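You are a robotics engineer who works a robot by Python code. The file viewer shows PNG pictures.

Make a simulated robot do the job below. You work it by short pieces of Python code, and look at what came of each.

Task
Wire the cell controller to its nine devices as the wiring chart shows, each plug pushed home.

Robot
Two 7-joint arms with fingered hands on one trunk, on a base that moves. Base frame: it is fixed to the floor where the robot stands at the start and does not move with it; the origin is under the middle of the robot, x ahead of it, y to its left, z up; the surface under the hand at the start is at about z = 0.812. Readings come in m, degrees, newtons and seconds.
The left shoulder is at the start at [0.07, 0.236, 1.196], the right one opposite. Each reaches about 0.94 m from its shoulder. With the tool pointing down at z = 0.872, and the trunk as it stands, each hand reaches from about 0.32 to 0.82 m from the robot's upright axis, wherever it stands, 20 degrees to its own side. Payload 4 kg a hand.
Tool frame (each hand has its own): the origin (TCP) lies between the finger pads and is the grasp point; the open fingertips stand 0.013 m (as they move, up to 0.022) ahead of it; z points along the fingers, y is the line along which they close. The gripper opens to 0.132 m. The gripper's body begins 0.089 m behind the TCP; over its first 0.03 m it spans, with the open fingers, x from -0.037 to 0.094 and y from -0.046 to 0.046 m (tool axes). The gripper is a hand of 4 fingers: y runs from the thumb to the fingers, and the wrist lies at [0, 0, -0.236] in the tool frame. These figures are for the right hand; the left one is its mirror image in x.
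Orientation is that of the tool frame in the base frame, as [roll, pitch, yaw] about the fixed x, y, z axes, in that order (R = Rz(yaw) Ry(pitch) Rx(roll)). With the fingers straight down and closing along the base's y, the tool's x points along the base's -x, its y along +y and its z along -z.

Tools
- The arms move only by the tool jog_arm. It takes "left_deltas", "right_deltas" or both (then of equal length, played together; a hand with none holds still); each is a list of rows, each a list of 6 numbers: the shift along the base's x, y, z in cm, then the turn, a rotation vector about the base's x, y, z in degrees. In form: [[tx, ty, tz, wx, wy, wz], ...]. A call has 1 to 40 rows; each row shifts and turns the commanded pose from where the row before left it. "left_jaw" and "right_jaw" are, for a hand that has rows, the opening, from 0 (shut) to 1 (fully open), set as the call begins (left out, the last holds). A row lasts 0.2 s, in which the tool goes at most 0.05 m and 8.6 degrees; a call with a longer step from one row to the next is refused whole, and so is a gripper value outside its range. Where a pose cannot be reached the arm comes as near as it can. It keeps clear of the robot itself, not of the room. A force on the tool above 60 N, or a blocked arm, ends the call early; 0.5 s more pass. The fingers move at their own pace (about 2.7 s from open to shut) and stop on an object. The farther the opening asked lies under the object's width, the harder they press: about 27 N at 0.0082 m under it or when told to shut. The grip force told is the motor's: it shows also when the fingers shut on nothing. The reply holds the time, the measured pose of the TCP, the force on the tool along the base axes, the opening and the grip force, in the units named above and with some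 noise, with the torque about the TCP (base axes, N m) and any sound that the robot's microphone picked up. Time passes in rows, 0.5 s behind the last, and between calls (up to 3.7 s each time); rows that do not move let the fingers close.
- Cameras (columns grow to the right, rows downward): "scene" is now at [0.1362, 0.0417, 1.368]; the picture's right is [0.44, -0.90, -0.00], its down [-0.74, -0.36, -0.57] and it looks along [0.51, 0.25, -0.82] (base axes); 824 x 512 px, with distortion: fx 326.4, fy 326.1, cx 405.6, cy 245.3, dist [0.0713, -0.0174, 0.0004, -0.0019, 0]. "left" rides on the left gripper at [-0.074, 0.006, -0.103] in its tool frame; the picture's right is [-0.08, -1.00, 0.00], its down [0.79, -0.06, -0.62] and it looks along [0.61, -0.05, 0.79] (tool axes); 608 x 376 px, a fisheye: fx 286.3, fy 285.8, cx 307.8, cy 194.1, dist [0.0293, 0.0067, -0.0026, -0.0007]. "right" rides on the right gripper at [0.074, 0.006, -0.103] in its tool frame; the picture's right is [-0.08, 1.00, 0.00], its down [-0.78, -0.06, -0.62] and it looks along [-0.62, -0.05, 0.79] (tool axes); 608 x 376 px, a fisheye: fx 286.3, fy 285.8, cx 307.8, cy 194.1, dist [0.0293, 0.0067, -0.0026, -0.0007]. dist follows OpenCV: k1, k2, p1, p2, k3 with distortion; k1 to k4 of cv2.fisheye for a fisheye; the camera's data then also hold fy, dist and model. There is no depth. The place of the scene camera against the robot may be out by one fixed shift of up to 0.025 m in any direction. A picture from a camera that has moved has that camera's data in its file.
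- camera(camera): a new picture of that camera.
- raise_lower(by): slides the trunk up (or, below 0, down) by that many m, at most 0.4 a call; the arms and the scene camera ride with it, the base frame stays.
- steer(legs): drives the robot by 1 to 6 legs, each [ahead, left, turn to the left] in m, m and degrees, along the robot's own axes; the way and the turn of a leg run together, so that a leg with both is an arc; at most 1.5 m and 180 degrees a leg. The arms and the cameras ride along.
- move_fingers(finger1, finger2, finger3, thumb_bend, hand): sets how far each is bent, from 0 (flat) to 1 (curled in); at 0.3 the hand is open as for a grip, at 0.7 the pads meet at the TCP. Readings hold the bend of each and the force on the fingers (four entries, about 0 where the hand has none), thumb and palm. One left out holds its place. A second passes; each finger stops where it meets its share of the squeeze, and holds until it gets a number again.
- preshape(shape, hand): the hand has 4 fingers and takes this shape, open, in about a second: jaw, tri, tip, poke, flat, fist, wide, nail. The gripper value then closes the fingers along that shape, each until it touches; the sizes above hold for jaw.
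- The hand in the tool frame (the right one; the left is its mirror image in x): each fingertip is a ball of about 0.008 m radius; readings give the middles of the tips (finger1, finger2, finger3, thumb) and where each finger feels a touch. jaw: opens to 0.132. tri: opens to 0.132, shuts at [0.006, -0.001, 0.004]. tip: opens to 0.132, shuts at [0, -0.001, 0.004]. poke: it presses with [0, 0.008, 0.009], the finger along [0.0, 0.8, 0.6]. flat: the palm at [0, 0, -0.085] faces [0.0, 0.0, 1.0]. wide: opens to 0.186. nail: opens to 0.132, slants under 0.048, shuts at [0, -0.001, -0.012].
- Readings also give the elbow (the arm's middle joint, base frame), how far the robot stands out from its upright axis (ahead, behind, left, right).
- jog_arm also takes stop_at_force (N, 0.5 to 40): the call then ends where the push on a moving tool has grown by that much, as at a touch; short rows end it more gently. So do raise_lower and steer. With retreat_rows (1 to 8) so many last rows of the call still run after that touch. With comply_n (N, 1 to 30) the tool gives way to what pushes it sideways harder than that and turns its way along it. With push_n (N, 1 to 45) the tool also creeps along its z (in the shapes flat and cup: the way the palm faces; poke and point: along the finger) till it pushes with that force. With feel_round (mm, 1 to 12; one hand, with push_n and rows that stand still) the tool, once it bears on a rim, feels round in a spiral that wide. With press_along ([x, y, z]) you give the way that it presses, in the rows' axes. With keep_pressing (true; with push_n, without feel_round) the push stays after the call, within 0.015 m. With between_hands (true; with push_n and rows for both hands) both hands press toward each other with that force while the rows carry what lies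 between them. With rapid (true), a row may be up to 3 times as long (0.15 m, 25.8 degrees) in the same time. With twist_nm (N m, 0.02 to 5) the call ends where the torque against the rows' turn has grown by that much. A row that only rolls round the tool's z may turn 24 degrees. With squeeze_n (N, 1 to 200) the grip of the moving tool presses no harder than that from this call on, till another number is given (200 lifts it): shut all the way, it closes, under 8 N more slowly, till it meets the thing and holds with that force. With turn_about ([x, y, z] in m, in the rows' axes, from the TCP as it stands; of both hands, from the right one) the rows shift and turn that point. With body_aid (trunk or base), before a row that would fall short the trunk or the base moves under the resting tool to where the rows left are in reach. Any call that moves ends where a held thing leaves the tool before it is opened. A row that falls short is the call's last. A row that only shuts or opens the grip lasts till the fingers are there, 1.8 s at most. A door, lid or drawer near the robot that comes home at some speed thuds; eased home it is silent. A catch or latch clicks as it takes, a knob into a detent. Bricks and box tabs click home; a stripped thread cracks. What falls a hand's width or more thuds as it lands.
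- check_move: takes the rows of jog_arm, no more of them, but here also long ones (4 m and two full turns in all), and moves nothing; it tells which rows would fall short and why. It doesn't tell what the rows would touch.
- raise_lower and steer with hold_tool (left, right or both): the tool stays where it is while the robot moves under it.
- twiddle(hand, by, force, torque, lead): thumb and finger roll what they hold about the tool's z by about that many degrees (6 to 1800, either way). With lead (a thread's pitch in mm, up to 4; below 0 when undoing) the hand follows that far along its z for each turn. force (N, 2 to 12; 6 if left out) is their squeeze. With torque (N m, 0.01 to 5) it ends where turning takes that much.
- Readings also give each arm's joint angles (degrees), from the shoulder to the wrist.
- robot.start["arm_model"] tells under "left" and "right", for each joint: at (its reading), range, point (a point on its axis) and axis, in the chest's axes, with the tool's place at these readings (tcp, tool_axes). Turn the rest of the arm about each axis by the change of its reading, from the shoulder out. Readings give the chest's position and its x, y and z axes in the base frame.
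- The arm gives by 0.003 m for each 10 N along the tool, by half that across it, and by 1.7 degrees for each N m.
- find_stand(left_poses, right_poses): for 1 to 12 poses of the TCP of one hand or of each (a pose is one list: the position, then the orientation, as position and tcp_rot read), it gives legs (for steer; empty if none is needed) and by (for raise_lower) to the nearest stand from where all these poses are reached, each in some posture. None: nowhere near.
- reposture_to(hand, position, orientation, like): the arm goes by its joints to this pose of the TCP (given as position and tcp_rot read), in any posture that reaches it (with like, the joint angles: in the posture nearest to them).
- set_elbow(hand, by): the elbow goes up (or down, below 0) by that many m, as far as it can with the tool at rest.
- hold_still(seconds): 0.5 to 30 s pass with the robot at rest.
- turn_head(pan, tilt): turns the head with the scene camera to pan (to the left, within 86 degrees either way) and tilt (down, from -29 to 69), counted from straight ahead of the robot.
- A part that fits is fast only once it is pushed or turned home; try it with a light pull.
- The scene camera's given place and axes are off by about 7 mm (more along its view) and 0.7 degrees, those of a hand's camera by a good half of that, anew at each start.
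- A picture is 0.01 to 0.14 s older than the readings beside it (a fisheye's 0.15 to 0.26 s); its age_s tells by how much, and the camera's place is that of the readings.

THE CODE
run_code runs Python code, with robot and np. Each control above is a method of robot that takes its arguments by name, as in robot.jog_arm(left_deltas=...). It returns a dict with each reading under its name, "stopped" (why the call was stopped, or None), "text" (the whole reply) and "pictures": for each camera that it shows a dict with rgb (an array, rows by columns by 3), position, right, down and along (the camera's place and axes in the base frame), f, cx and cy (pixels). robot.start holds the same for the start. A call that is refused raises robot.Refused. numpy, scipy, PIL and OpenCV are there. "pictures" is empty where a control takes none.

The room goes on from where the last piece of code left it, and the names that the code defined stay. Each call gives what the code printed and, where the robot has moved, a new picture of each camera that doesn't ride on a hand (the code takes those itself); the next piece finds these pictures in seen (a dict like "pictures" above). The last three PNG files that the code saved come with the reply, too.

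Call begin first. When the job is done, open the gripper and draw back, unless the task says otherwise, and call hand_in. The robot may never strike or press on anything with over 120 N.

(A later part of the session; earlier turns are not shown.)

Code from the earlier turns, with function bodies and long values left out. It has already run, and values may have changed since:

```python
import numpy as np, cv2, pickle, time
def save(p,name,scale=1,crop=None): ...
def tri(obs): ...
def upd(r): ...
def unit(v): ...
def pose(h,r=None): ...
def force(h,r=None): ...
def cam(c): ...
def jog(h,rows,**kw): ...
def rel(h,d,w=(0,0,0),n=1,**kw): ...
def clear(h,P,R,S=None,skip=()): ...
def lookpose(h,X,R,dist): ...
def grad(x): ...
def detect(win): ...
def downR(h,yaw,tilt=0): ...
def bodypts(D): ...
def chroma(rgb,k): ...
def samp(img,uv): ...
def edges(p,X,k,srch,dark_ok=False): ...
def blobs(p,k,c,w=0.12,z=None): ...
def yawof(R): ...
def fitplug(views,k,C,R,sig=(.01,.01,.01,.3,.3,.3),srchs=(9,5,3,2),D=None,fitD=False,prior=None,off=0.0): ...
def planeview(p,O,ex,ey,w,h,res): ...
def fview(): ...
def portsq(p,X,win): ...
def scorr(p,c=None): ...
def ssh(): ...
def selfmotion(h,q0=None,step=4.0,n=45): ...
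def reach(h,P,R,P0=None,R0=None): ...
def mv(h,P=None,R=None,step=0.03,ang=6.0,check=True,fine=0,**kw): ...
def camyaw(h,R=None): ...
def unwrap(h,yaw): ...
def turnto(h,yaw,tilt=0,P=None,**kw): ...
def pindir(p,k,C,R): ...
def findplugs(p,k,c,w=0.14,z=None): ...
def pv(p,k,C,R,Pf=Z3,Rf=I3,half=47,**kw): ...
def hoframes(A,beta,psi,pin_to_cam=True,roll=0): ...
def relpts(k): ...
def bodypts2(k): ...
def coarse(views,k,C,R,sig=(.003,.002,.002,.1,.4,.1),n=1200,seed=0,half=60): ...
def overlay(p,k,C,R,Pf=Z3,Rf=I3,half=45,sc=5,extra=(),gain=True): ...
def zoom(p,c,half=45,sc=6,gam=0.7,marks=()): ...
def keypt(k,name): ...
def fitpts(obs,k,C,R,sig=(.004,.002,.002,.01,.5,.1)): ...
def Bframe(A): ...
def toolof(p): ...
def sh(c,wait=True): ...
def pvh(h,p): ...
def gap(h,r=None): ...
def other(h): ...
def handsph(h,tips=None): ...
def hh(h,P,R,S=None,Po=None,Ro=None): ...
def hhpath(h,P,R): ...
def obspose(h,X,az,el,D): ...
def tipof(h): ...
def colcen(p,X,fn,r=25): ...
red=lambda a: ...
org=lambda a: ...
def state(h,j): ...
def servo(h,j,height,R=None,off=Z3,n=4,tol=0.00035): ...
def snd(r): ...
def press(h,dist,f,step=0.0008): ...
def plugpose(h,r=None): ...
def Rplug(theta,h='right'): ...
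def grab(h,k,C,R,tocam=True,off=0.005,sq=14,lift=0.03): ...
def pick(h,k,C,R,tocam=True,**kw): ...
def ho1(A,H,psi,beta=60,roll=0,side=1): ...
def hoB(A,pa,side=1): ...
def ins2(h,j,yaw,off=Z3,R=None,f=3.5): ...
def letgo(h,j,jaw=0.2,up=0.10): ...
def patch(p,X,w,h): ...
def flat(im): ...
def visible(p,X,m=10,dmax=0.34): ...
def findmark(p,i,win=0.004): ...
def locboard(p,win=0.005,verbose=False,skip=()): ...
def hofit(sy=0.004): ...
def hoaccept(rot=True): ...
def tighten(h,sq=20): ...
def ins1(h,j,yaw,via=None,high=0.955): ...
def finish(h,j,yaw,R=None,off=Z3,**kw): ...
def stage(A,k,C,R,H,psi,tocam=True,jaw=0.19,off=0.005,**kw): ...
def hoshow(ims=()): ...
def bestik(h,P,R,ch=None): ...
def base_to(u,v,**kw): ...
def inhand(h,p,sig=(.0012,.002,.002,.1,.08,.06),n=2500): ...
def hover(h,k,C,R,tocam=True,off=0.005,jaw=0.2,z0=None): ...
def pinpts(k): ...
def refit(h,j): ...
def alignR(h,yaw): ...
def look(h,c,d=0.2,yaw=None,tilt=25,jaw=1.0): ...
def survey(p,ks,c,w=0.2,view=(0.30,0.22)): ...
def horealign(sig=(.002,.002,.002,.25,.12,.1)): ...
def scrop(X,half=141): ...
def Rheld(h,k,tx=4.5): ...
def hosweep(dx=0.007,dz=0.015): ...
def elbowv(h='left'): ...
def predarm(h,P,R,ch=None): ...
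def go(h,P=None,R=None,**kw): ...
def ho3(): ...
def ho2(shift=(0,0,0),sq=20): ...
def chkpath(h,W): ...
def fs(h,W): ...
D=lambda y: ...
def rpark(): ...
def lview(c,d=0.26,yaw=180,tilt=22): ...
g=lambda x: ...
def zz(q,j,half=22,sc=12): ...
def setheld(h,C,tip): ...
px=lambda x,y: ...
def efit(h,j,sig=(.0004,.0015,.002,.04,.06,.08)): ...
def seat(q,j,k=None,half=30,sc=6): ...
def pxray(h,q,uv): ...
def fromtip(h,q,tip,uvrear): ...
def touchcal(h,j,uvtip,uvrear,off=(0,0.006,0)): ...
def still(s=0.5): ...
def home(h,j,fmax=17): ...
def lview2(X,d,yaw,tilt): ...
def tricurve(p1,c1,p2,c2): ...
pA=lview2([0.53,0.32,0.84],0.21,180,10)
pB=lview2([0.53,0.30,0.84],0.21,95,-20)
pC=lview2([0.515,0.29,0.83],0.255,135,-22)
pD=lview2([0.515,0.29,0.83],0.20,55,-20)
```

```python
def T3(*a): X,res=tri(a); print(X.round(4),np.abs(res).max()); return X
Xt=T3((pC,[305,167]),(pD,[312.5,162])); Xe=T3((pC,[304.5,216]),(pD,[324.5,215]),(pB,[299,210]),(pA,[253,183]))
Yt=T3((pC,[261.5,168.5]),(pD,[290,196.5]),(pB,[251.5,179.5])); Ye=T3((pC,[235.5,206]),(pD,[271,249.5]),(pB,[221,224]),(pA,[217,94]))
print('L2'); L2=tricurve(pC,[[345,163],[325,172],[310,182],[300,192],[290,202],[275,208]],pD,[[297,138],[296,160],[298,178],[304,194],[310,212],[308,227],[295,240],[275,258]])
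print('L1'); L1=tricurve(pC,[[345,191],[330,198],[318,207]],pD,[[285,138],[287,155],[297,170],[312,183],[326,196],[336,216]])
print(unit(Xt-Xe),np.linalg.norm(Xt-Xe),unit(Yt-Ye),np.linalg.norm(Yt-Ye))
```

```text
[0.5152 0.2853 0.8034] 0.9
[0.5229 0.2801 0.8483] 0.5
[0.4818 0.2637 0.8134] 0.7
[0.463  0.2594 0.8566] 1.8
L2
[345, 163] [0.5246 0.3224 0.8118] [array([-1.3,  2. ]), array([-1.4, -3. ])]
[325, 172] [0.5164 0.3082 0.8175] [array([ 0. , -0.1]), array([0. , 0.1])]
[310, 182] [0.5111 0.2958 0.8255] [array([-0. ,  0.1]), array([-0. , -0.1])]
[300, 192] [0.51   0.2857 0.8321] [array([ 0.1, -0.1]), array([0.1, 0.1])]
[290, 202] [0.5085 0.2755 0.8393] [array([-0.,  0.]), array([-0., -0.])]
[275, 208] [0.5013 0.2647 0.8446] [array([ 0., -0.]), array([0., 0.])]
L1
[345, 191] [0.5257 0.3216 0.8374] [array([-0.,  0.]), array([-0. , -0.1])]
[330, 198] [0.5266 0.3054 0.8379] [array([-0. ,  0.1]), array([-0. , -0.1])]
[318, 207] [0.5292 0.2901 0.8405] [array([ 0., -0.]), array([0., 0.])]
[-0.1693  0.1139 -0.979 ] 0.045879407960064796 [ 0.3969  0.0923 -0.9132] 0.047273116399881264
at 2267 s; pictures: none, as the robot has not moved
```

```python
print('A2'); A2=tricurve(pA,[[230,157],[210,149],[195,145],[180,143.5],[168,145],[135,157],[118,168],[103,177]],pB,[[290,203],[278,213],[268,222],[264,232],[264,242],[269,254],[279,268],[285,283],[288,300],[293,318],[300,329]])
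print('X strand'); XS=tricurve(pA,[[280,184],[310,186],[340,190],[365,202],[383,220],[391,240],[394,262]],pB,[[303,200],[312,175],[330,145],[355,122],[385,100],[420,80],[450,68],[480,65],[510,67]])
print('Y strand'); YS=tricurve(pA,[[275,203],[300,221],[320,229],[350,231],[380,235],[403,241],[410,255]],pB,[[325,197],[360,173],[390,146],[410,115],[430,92],[455,57],[475,38],[497,31],[515,42]])
```

```text
A2
[230, 157] [0.5059 0.2639 0.8458] [array([ 0., -0.]), array([0., 0.])]
[210, 149] [0.4993 0.2514 0.8499] [array([ 0., -0.]), array([0., 0.])]
[195, 145] [0.4994 0.2381 0.8426] [array([ 0., -0.]), array([0., 0.])]
[180, 143.5] [0.5046 0.219  0.8252] [array([ 0., -0.]), array([0., 0.])]
[168, 145] [0.4977 0.2205 0.8491] [array([ 0., -0.]), array([0., 0.])]
[135, 157] [0.5043 0.1968 0.8562] [array([ 0. , -0.2]), array([0.1, 0.1])]
[118, 168] [0.5115 0.183  0.86  ] [array([ 0. , -0.1]), array([0.1, 0.1])]
[103, 177] [0.5174 0.17   0.8635] [array([ 0. , -0.2]), array([0.1, 0.1])]
X strand
[280, 184] [0.5245 0.2985 0.8446] [array([ 0., -0.]), array([0., 0.])]
[310, 186] [0.5266 0.3197 0.8405] [array([-0.,  0.]), array([-0., -0.])]
[340, 190] [0.5316 0.3424 0.8354] [array([-0.2,  1. ]), array([-1.1, -0.7])]
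[365, 202] [0.5186 0.352  0.8741] [array([-0.,  0.]), array([-0., -0.])]
[383, 220] [0.5594 0.3837 0.8288] [array([ 0., -0.]), array([0.1, 0. ])]
[391, 240] [0.5902 0.402  0.8148] [array([-0. ,  0.1]), array([-0.1, -0.1])]
[394, 262] [0.6189 0.413  0.8132] [array([ 0. , -0.1]), array([0.1, 0.1])]
Y strand
[275, 203] [0.5428 0.295  0.84  ] [array([-0. ,  0.1]), array([-0.1, -0.1])]
[300, 221] [0.5661 0.3149 0.8264] [array([ 0. , -0.1]), array([0.1, 0. ])]
[320, 229] [0.5803 0.3335 0.8158] [array([ 0., -0.]), array([0., 0.])]
[350, 231] [0.5588 0.3526 0.8478] [array([ 0., -0.]), array([0., 0.])]
[380, 235] [0.5494 0.3704 0.8646] [array([ 0., -0.]), array([0.1, 0. ])]
[403, 241] [0.59   0.4139 0.8162] [array([-0.,  0.]), array([-0., -0.])]
[410, 255] [0.6145 0.4314 0.8069] [array([ 0. , -0.1]), array([0.2, 0.1])]
at 2267 s; pictures: none, as the robot has not moved
```

```python
go('left',[0.55,0.33,0.97],downR('left',100,0)); base_to(0.03,0.11); upd(robot.turn_head(pan=20,tilt=52))
pE=lview2([0.61,0.41,0.81],0.21,110,0)
pF=lview2([0.61,0.41,0.81],0.22,205,0)
save(np.hstack([zoom(pE,[0.61,0.41,0.81],80,4),zoom(pF,[0.61,0.41,0.81],80,4)]),'a.png')
```

```text
base [0.03  0.112 1.312] [-0.0158, 0.1118, 22.2] None []
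elbow 0.574 [0.587 0.46  0.872]
elbow 0.566 [0.557 0.38  0.88 ]
at 2280 s; pictures: scene, a.png
```

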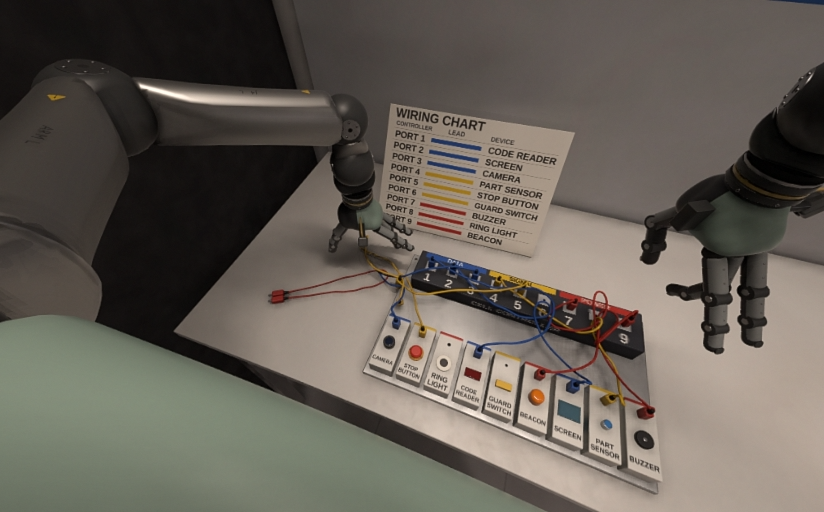

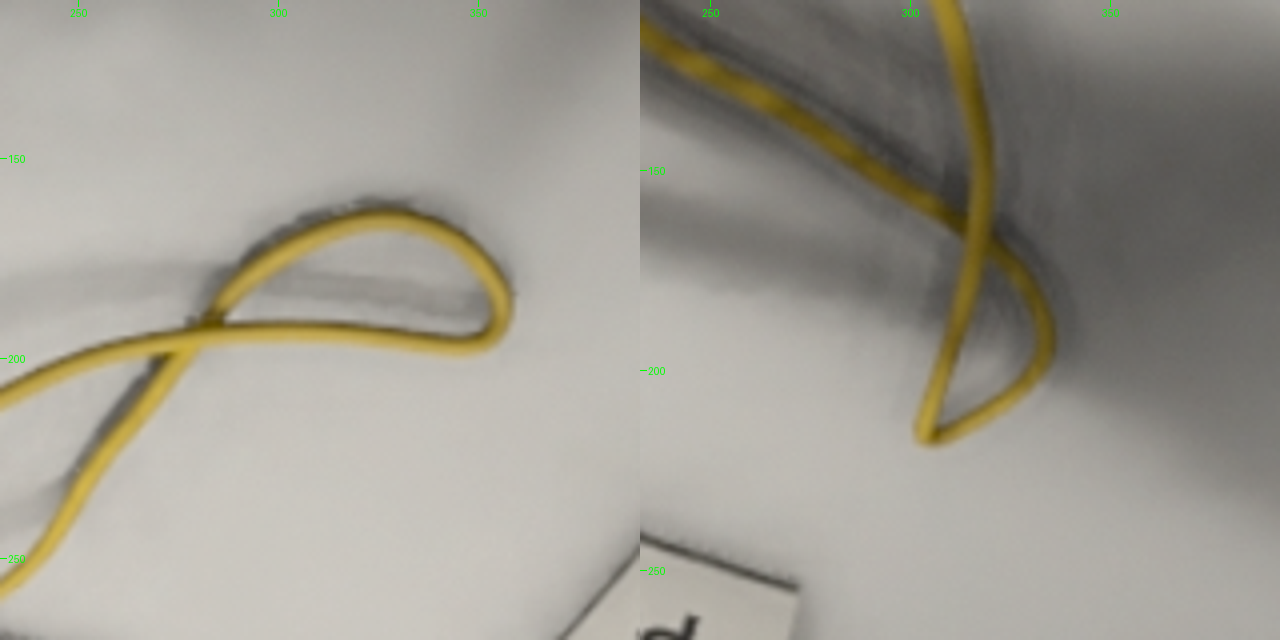

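```python
XS=tricurve(pE,[[260,198.5],[290,193.3],[315,194],[335,196]],pF,[[310,110],[315,125],[318,145],[317.5,165],[313,185],[308,202],[304,216]])
Xg=XS[2]; dv=unit(XS[3]-XS[1]); yaw=np.degrees(np.arctan2(dv[1],dv[0]))+180; print(dv,yaw)
R=downR('left',yaw,0); G=Xg-R@[0,-0.001,0.004]; print(G,clear('left',G,R,handsph('left',[[-0.023,0.1,-0.01],[0,0.02,0.005],[0.023,0.1,-0.01],[0,-0.02,0.004]])))
```

```text
[260, 198.5] [0.5774 0.3946 0.8173] [array([-0., -0.]), array([-0.,  0.])]
[290, 193.3] [0.596  0.4038 0.8123] [array([-0. , -0.1]), array([-0. ,  0.1])]
[315, 194] [0.6128 0.4096 0.8109] [array([-0.1, -0.1]), array([-0.1,  0.1])]
[335, 196] [0.6267 0.4139 0.8109] [array([0., 0.]), array([ 0., -0.])]
[ 0.9494  0.3111 -0.0429] 198.14165732633217
[0.6131 0.4087 0.8149] (0.0014, 'table', [0.0, 0.02, 0.005])
at 2280 s; pictures: none, as the robot has not moved
```

```python
G=Xg-R@[0,-0.002,0.0055]
go('left',G+[0,0,0.06],R,jaw=0.11); go('left',G+[0,0,0.02],R,fine=1,mind=0.003); p=sh('left')
r=rel('left',G-p['tool'][0],n=8,stop_at_force=2.5); print(r['stopped'],sh('left')['tool'][0]-G)
r=jog('left',[[0]*6]*8,jaw=0.0,squeeze_n=14); print(gap('left')); p2=sh('left')
r=rel('left',[0.005,-0.005,0.06],n=10,stop_at_force=3); print(gap('left')); p3=sh('left')
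save(np.hstack([zoom(p,[314,150],60,3),zoom(p2,[314,170],60,3),zoom(p3,[314,170],60,3)]),'a.png')
```

```text
stopped in row 8 (left hand): the force on the tool changed by as much as was asked; the commanded pose now lies on the row's line, as far along as the tool got [0.0005 0.0013 0.0021]
0.017842085079945114
0.017842085079945114
at 2293 s; pictures: scene, a.png
```

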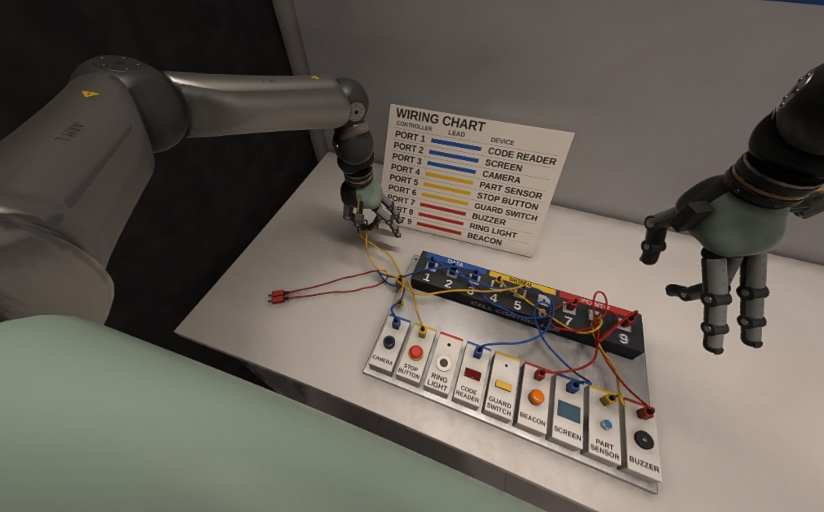

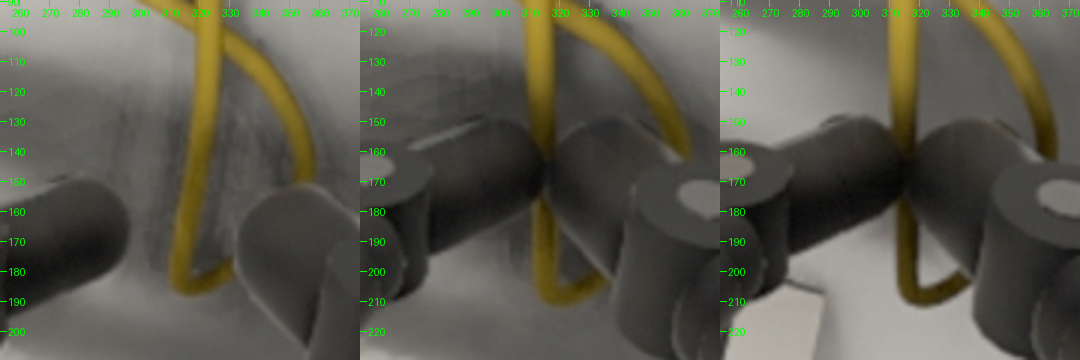

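```python
RL=downR('left',180,0)
go('left',[0.625,0.40,0.95],RL,step=0.01)
r=rel('left',[0.005,0.0,0.10],n=20,stop_at_force=2); still(); print(r['stopped'],force('left'),pose('left')[0])
KV=[]
for yaw,tilt,d in ((-70,-10,0.25),(-165,-15,0.25)):
    R=downR('right',yaw,tilt); P=lookpose('right',[0.52,0.24,0.91],R,d); print(P,hhpath('right',P,R),clear('right',P,R))
    turnto('right',yaw,tilt,P,jaw=1.0); jog('right',[[0]*6]*2); KV.append(sh('right'))
save(np.hstack([zoom(c,[0.52,0.24,0.91],110,3) for c in KV]),'a.png'); print(force('left'))
```

```text
None [-0.9418 -1.9069 -0.97  ] [0.6301 0.4002 1.0503]
[0.5466 0.1489 0.9886] 0.14391071211360018 (0.0806, 'cplugs', [0.001, -0.026, 0.003])
[0.4207 0.2197 0.98  ] 0.14570667769162193 (0.086, 'dplugs', [0.0, -0.076, 0.003])
[-1.0954 -1.157  -1.51  ]
at 2310 s; pictures: scene, a.png
```

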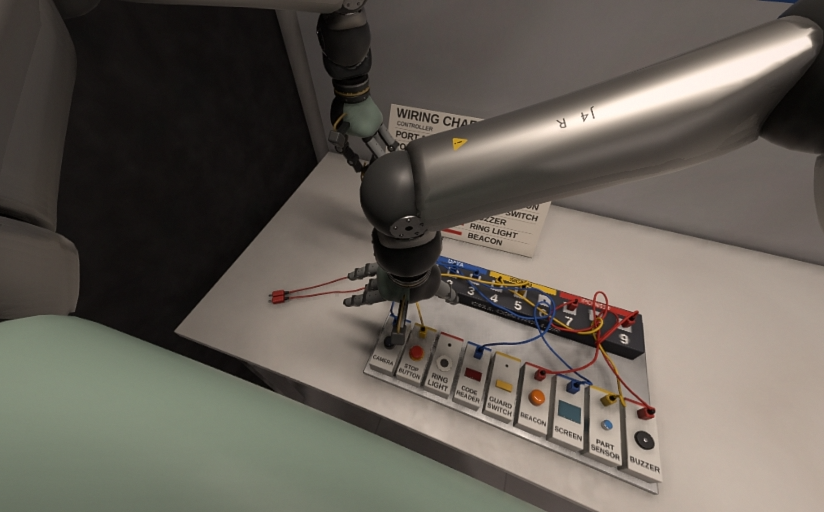

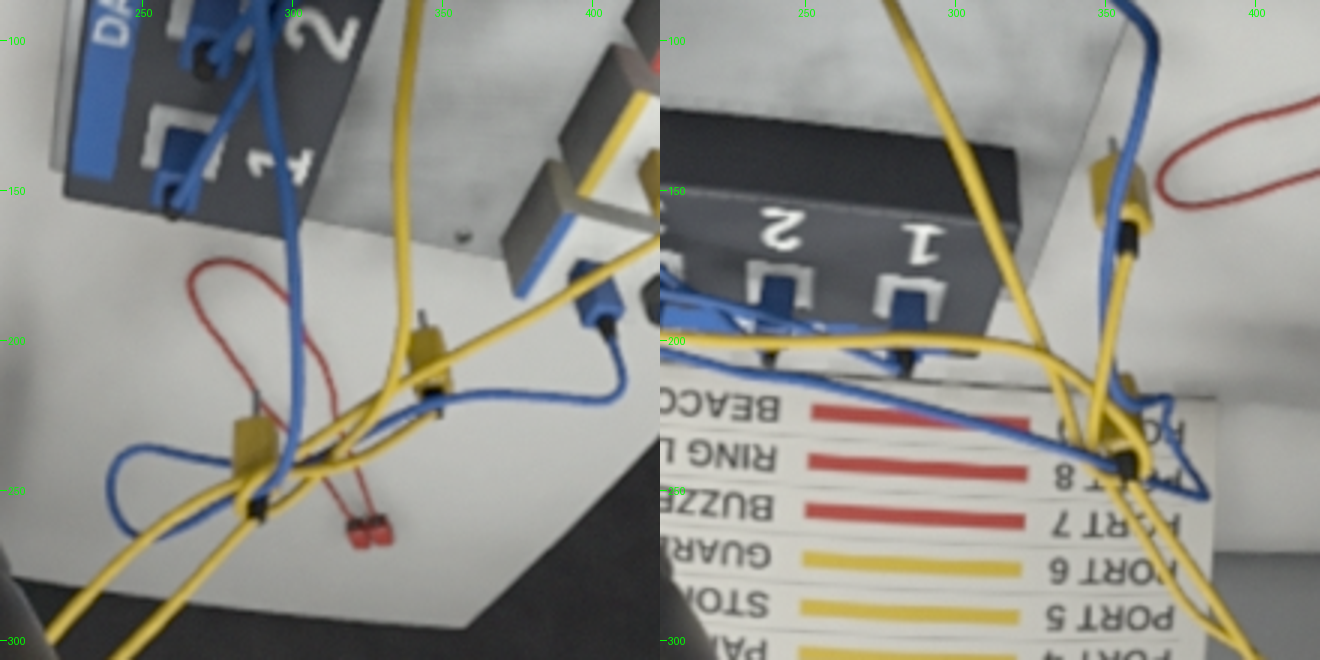

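```python
a,b=KV
print('A2'); A2=tricurve(b,[[230,200],[260,201],[290,200],[310,201],[325,203.5],[340,210],[355,224]],a,[[341,88],[338,120],[336,160],[337,190],[335,208],[329,222],[318,235],[305,250],[293,257]])
print('A1'); A1=tricurve(b,[[290,110],[305,150],[320,185],[335,215]],a,[[420,168],[390,184],[360,201],[335,214],[310,231],[290,246]])
print('blue'); BL=tricurve(b,[[230,209],[260,215],[290,223],[320,232],[345,240]],a,[[290,90],[293,130],[299,170],[301,210],[299,238],[290,251]])
Xe=T3((a,[288,257]),(b,[357,243]))
```

```text
A2
[230, 200] [0.5247 0.1657 0.9185] [array([-0., -0.]), array([-0.,  0.])]
[260, 201] [0.5163 0.1925 0.9221] [array([-0.1, -0.1]), array([-0.1,  0.2])]
[290, 200] [0.5074 0.2175 0.9245] [array([-0., -0.]), array([-0.,  0.])]
[310, 201] [0.5037 0.234  0.9263] [array([0.1, 0.1]), array([ 0. , -0.1])]
[325, 203.5] [0.5033 0.2466 0.9275] [array([-0. , -0.1]), array([-0. ,  0.1])]
[340, 210] [0.5066 0.2604 0.9304] [array([-0.1, -0.1]), array([-0. ,  0.1])]
[355, 224] [0.5146 0.2759 0.9383] [array([0.1, 0.1]), array([ 0. , -0.1])]
A1
[290, 110] [0.4389 0.2068 0.8936] [array([-0., -0.]), array([-0.,  0.])]
[305, 150] [0.4652 0.2226 0.9064] [array([-0.1, -0.1]), array([-0.1,  0.1])]
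[320, 185] [0.4913 0.2401 0.9182] [array([0.1, 0.1]), array([ 0. , -0.1])]
[335, 215] [0.5145 0.2582 0.9307] [array([-0., -0.]), array([-0.,  0.])]
blue
[230, 209] [0.559  0.1629 0.9053] [array([-0., -0.]), array([-0. ,  0.1])]
[260, 215] [0.5467 0.1939 0.9169] [array([0.1, 0.1]), array([ 0.1, -0.1])]
[290, 223] [0.5372 0.2219 0.9287] [array([0., 0.]), array([ 0. , -0.1])]
[320, 232] [0.5309 0.2482 0.9393] [array([-0. , -0.1]), array([-0. ,  0.1])]
[345, 240] [0.5313 0.2711 0.9455] [array([-0. , -0.1]), array([-0. ,  0.1])]
[0.5327 0.2836 0.9484] 1.3
at 2310 s; pictures: none, as the robot has not moved
```

```python
Xg=(A2[2]*0.75+A2[3]*0.25); R=downR('right',-73,0); G=Xg-R@[0,-0.001,0.004]
print(hhpath('right',G+[0,0,0.06],R),hh('right',G,R))
go('right',G+[0,0,0.06],R,jaw=0.12); go('right',G+[0,0,0.022],R,fine=1); p=sh('right')
r=rel('right',G-p['tool'][0],n=6,stop_at_force=2.5); p1=sh('right'); print(r['stopped'],p1['tool'][0]-G)
r=jog('right',[[0]*6]*8,jaw=0.0,squeeze_n=14); print(gap('right')); p2=sh('right')
save(np.hstack([zoom(p,[314,150],60,3,marks=[Xg]),zoom(p1,[314,170],60,3,marks=[Xg]),zoom(p2,[314,170],60,3)]),'a.png'); save(g(p2['rgb']),'b.png',1.5); print(force('left'),force('right'))
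```

```text
0.0702275174691919 0.09200901193961211
None [ 0.0002 -0.0009  0.    ]
0.016283734215467898
[-1.4109 -1.2467 -1.64  ] [0.3731 0.0991 0.44  ]
at 2320 s; pictures: scene, a.png, b.png
```

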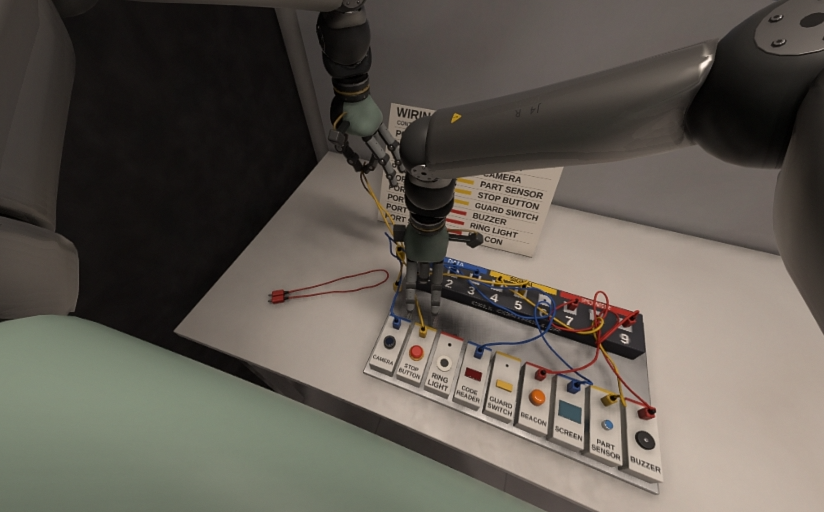

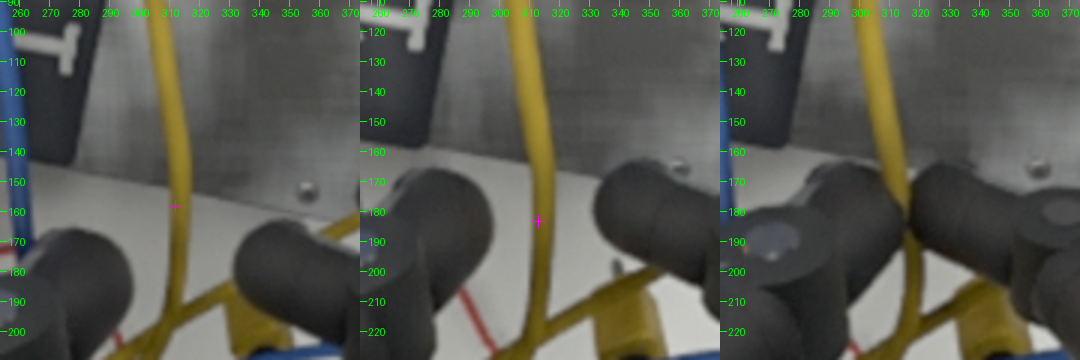

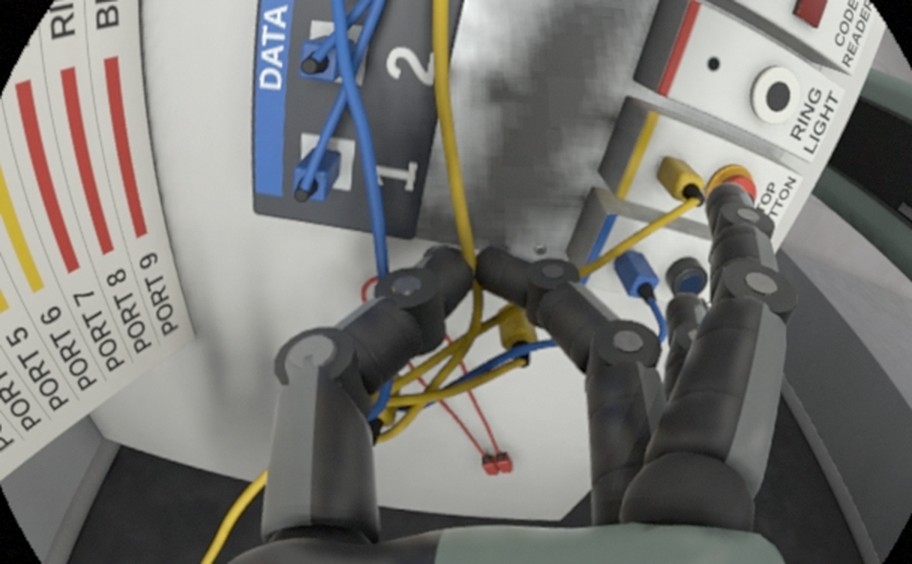

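```python
go('left',[0.615,0.405,0.975],downR('left',200,0),step=0.008)
d=np.array([0.535,0.212,0.992])-pose('right')[0]; print(hhpath('right',pose('right')[0]+d,pose('right')[1]))
r=rel('right',d,n=16,stop_at_force=2.5); p=sh('right'); print(r['stopped'],force('left').round(1),force('right').round(1),gap('right'))
save(g(p['rgb']),'a.png',1.8)
```

```text
0.08698931604269973
None [ 0.4 -0.5 -0. ] [-0.2 -0.3 -0.5] 0.016283734215467898
at 2328 s; pictures: scene, a.png
```

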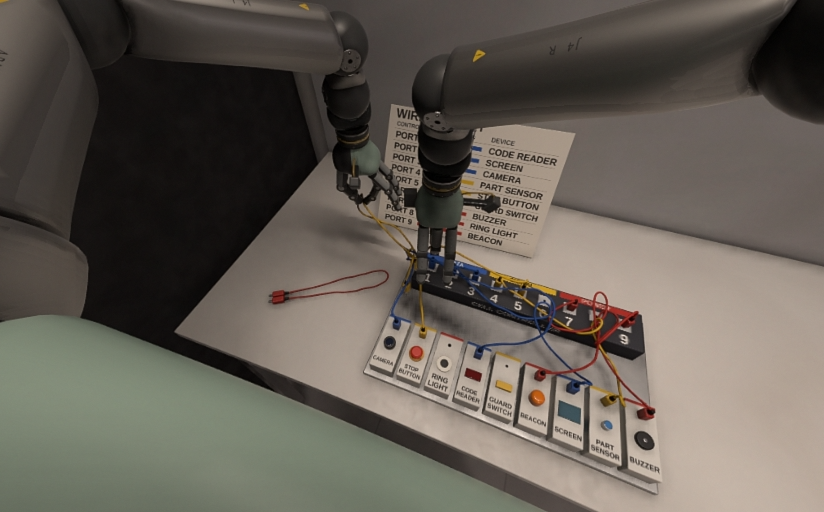

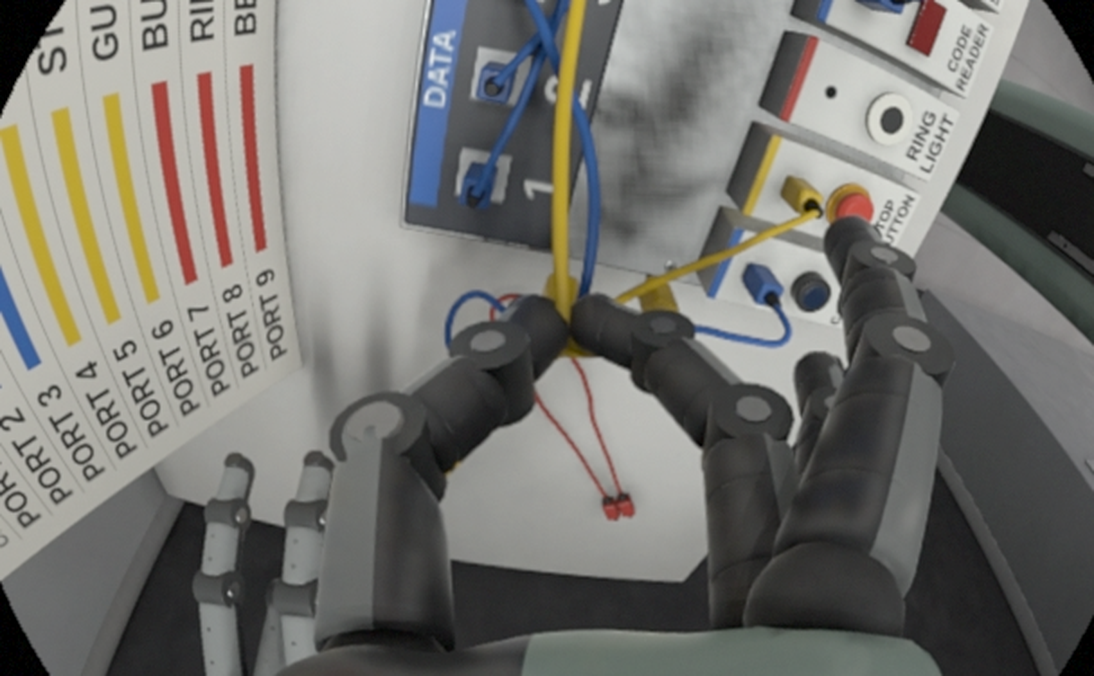

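```python
ims=[]
for i in range(3):
    r=rel('left',[0.008,0.028,-0.003],n=10,stop_at_force=3); p=sh('right'); print(bool(r['stopped']),force('left').round(1),force('right').round(1),pose('left')[0],gap('left'),gap('right'),snd(r))
    ims.append(np.vstack([zoom(p,[314,185],70,3),zoom(cam('scene'),[405,255],42,5)]))
    if r['stopped'] or np.linalg.norm(force('left'))>2.7: break
save(np.hstack(ims),'a.png')
```

```text
False [-1.5 -2.9 -0.6] [-0.6  1.3 -1.5] [0.622  0.4304 0.9717] 0.01647938105633825 0.016283734215467898 []
at 2331 s; pictures: scene, a.png
```

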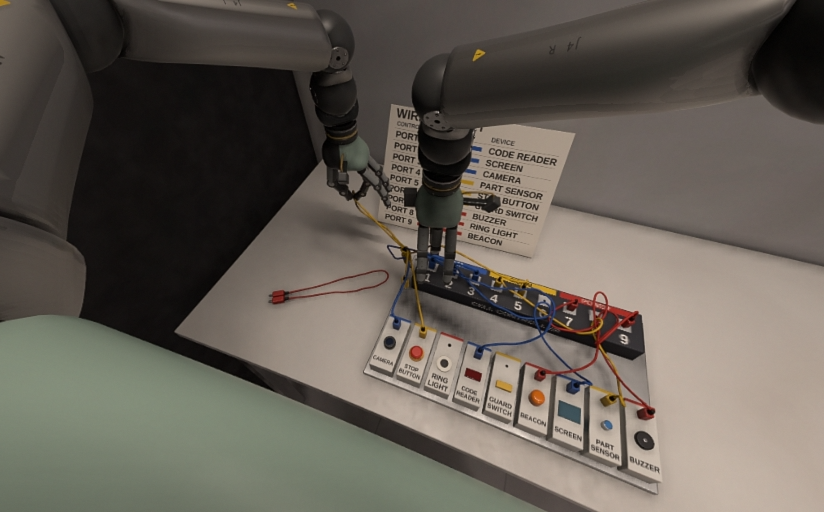

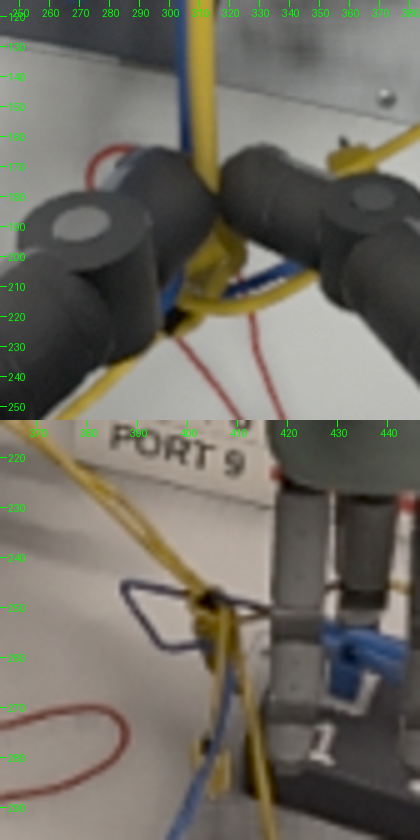

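```python
r=rel('left',[-0.003,-0.009,0],n=3)
go('right',None,downR('right',-73,-38),ang=3); p=sh('right'); print(force('left').round(1),force('right').round(1),gap('right'))
save(np.hstack([zoom(p,[320,140],75,5),zoom(cam('scene'),[405,255],47,8)[:750]]),'a.png')
```

```text
[-0.1 -0.2 -0.1] [ 0.1 -0.4 -0.6] 0.016283734215467898
at 2337 s; pictures: scene, a.png
```

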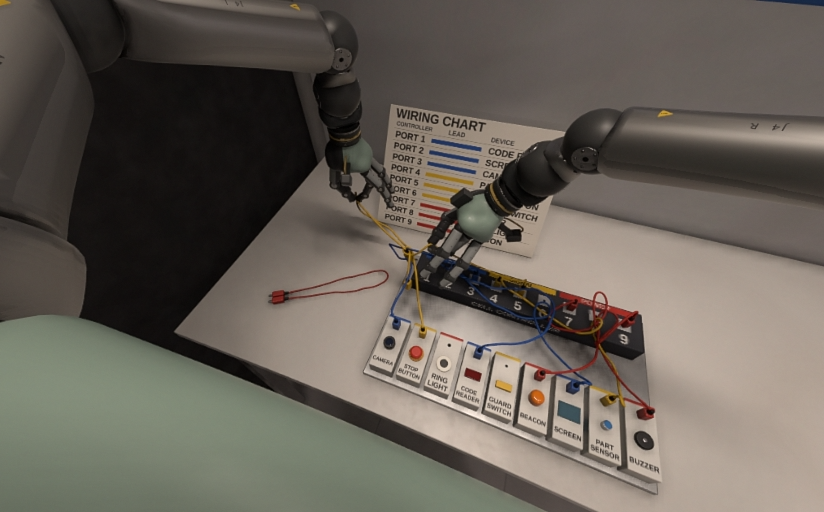

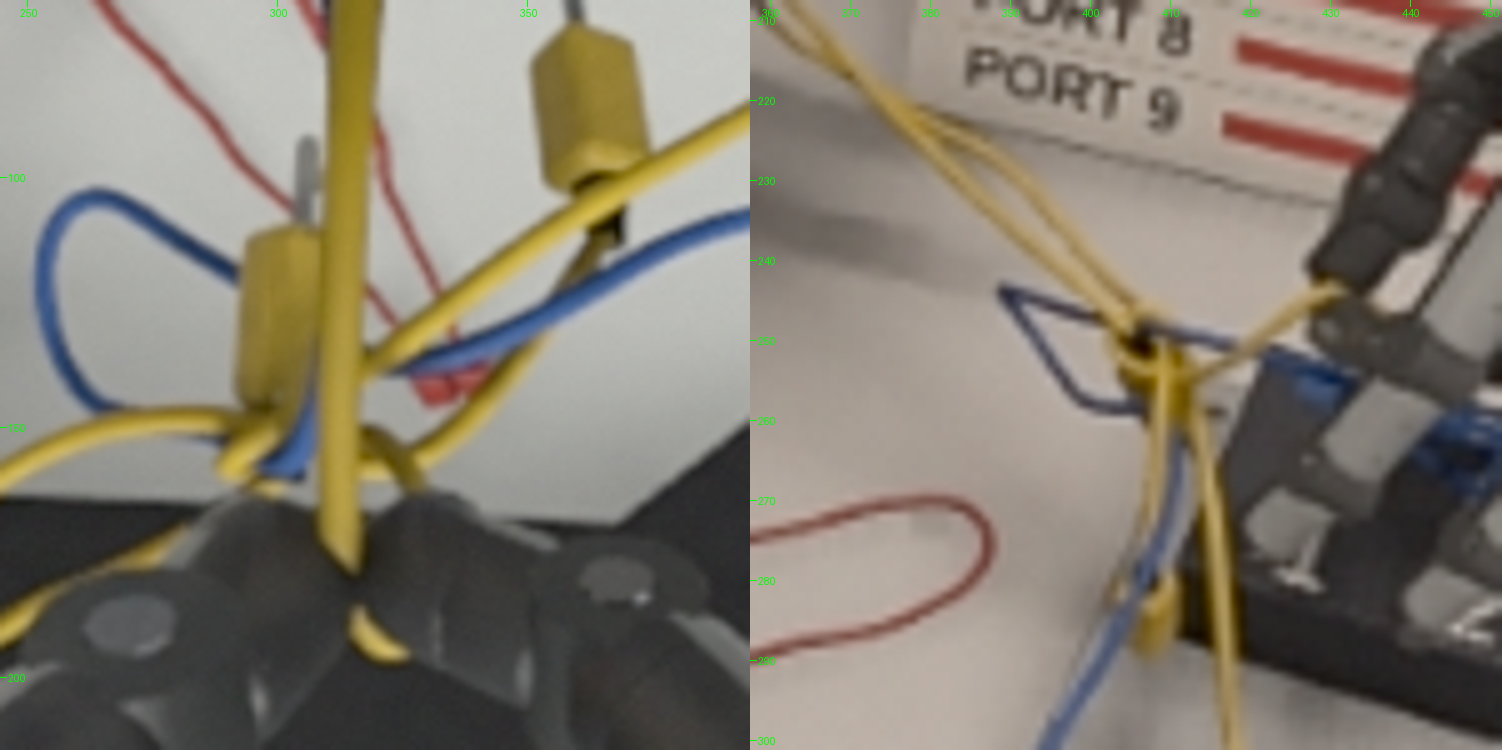

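```python
RL=downR('left',200,0); ims=[]
for T in ([0.60,0.385,1.05],[0.565,0.345,1.10],[0.555,0.325,1.06],[0.55,0.315,1.02]):
    print(hhpath('left',T,RL)); assert hhpath('left',T,RL)>0.015
    go('left',T,RL,step=0.008); p=sh('right'); print(force('left').round(1),force('right').round(1)); ims.append(np.vstack([zoom(p,[320,110],90,2),zoom(cam('scene'),[405,255],60,3)]))
save(np.hstack(ims),'a.png')
```

```text
0.08521656144201513
[ 0.2 -0.2 -0.4] [-0.3 -0.6 -0.4]
0.07481432522144633
[-0.2 -0.  -0. ] [-0.1 -0.2 -0.7]
0.03929698704323007
[-0.3  0.3  0.1] [ 0.1 -0.4 -0.4]
0.008704796064716835
Traceback (most recent call last):
  File "code216", line 3, in <module>
    print(hhpath('left',T,RL)); assert hhpath('left',T,RL)>0.015
                                       ^^^^^^^^^^^^^^^^^^^^^^^^^
AssertionError
at 2347 s; pictures: scene
```

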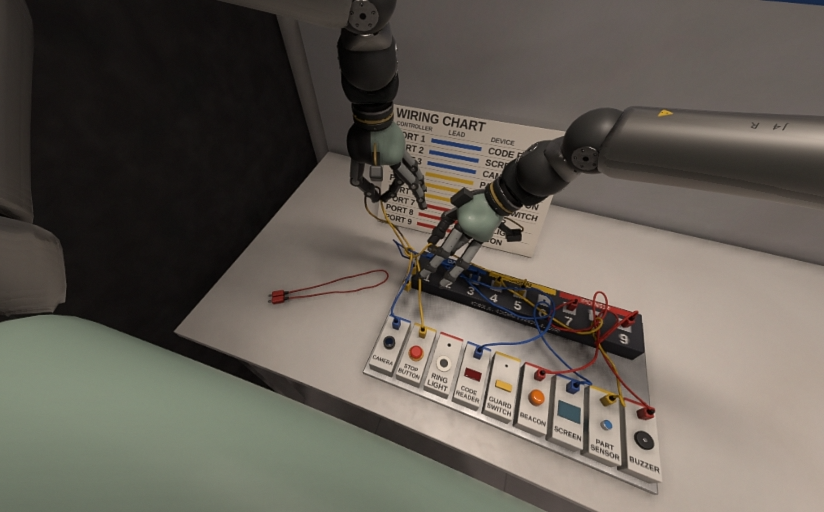

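```python
save(np.hstack(ims),'a.png',1.2); save(g(p['rgb']),'b.png',1.6)
```

```text
at 2347 s; pictures: a.png, b.png
```

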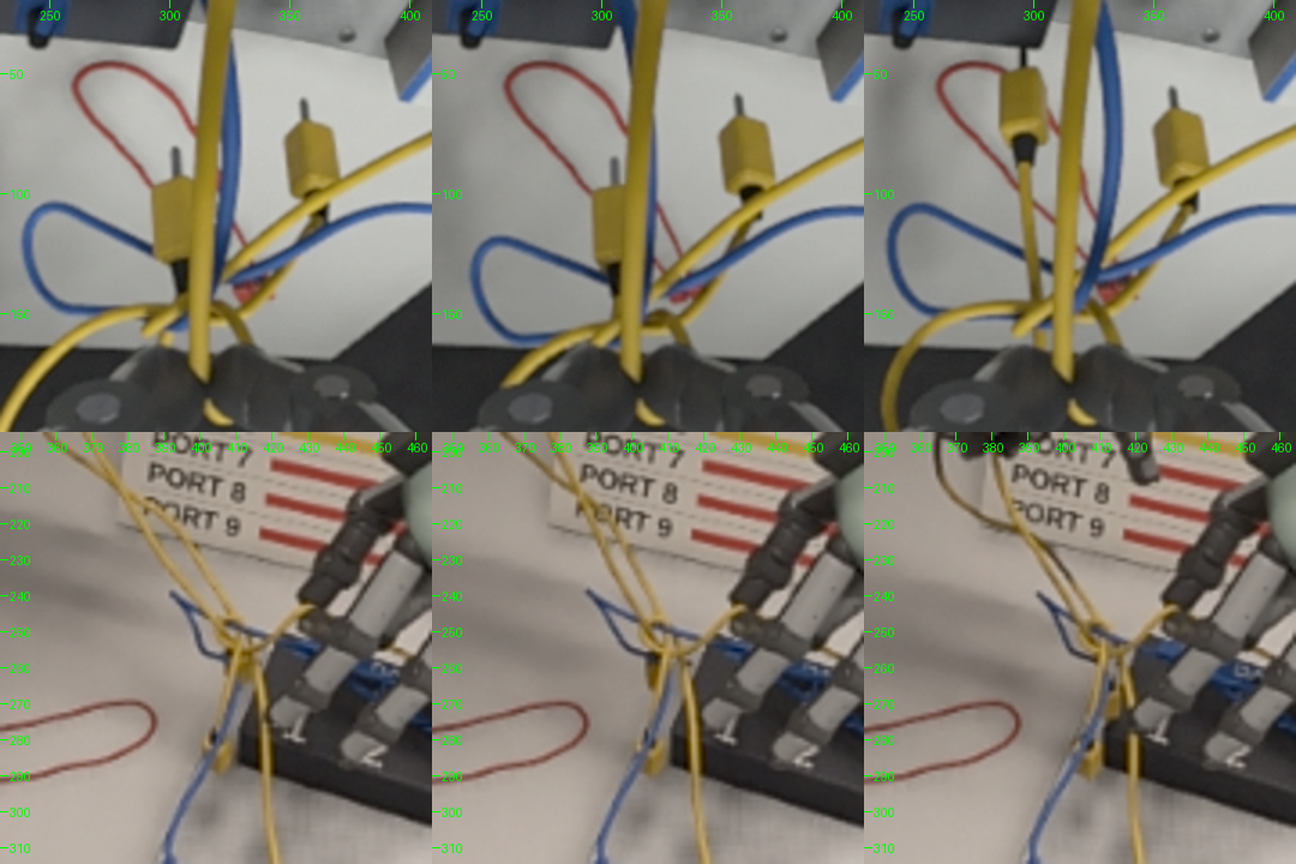

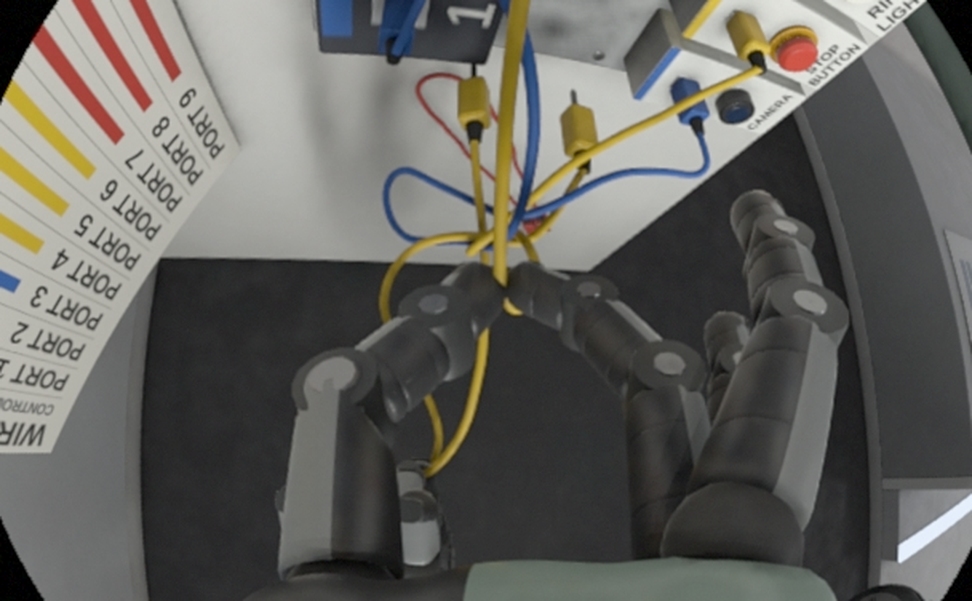

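```python
go('left',[0.585,0.345,1.02],RL,step=0.008); go('left',[0.61,0.365,0.97],RL,step=0.008); print(hh('left',*pose('left')))
jog('left',[[0]*6]*6,jaw=0.3); r=rel('left',[0.005,0.03,0.07],n=10,stop_at_force=2); p=sh('right')
go('left',[0.56,0.45,1.04],RL)
R=downR('left',100,-28); P=lookpose('left',[0.51,0.28,0.88],R,0.24); print(P,predarm('left',P,downR('left',100,-28))[0])
save(g(p['rgb']),'b.png',1.6)
```

```text
0.06808001397020003
[0.4862 0.3827 0.9214] 0.6571333405706805
at 2358 s; pictures: scene, b.png
```

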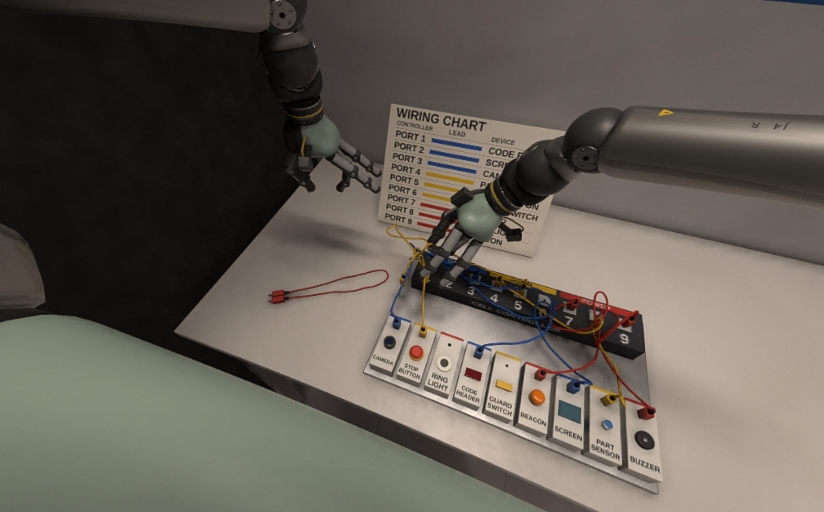

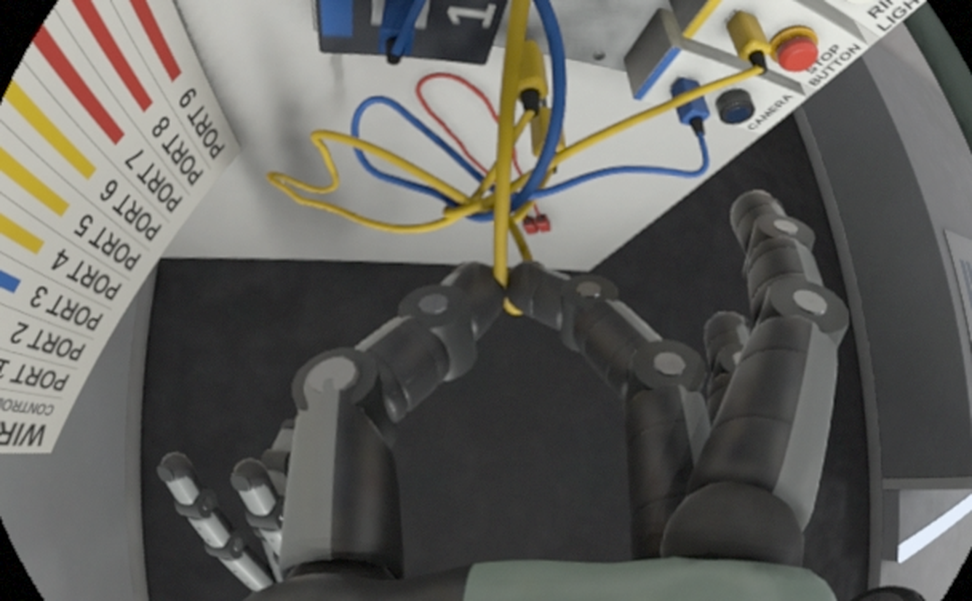

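```python
pR=p
R=downR('left',90,-20); P=lookpose('left',[0.52,0.27,0.885],R,0.22); print(P,hhpath('left',P,R))
turnto('left',90,0,[0.52,0.40,1.0],jaw=1.0); go('left',P,R); pL=sh('left'); pR=sh('right'); print(elbowv())
save(g(pL['rgb']),'a.png',2.0); save(zoom(pR,[330,80],60,6),'b.png')
```

```text
[0.5153 0.3515 0.9301] 0.08016069716587498
0.6191276981844309
at 2365 s; pictures: scene, a.png, b.png
```

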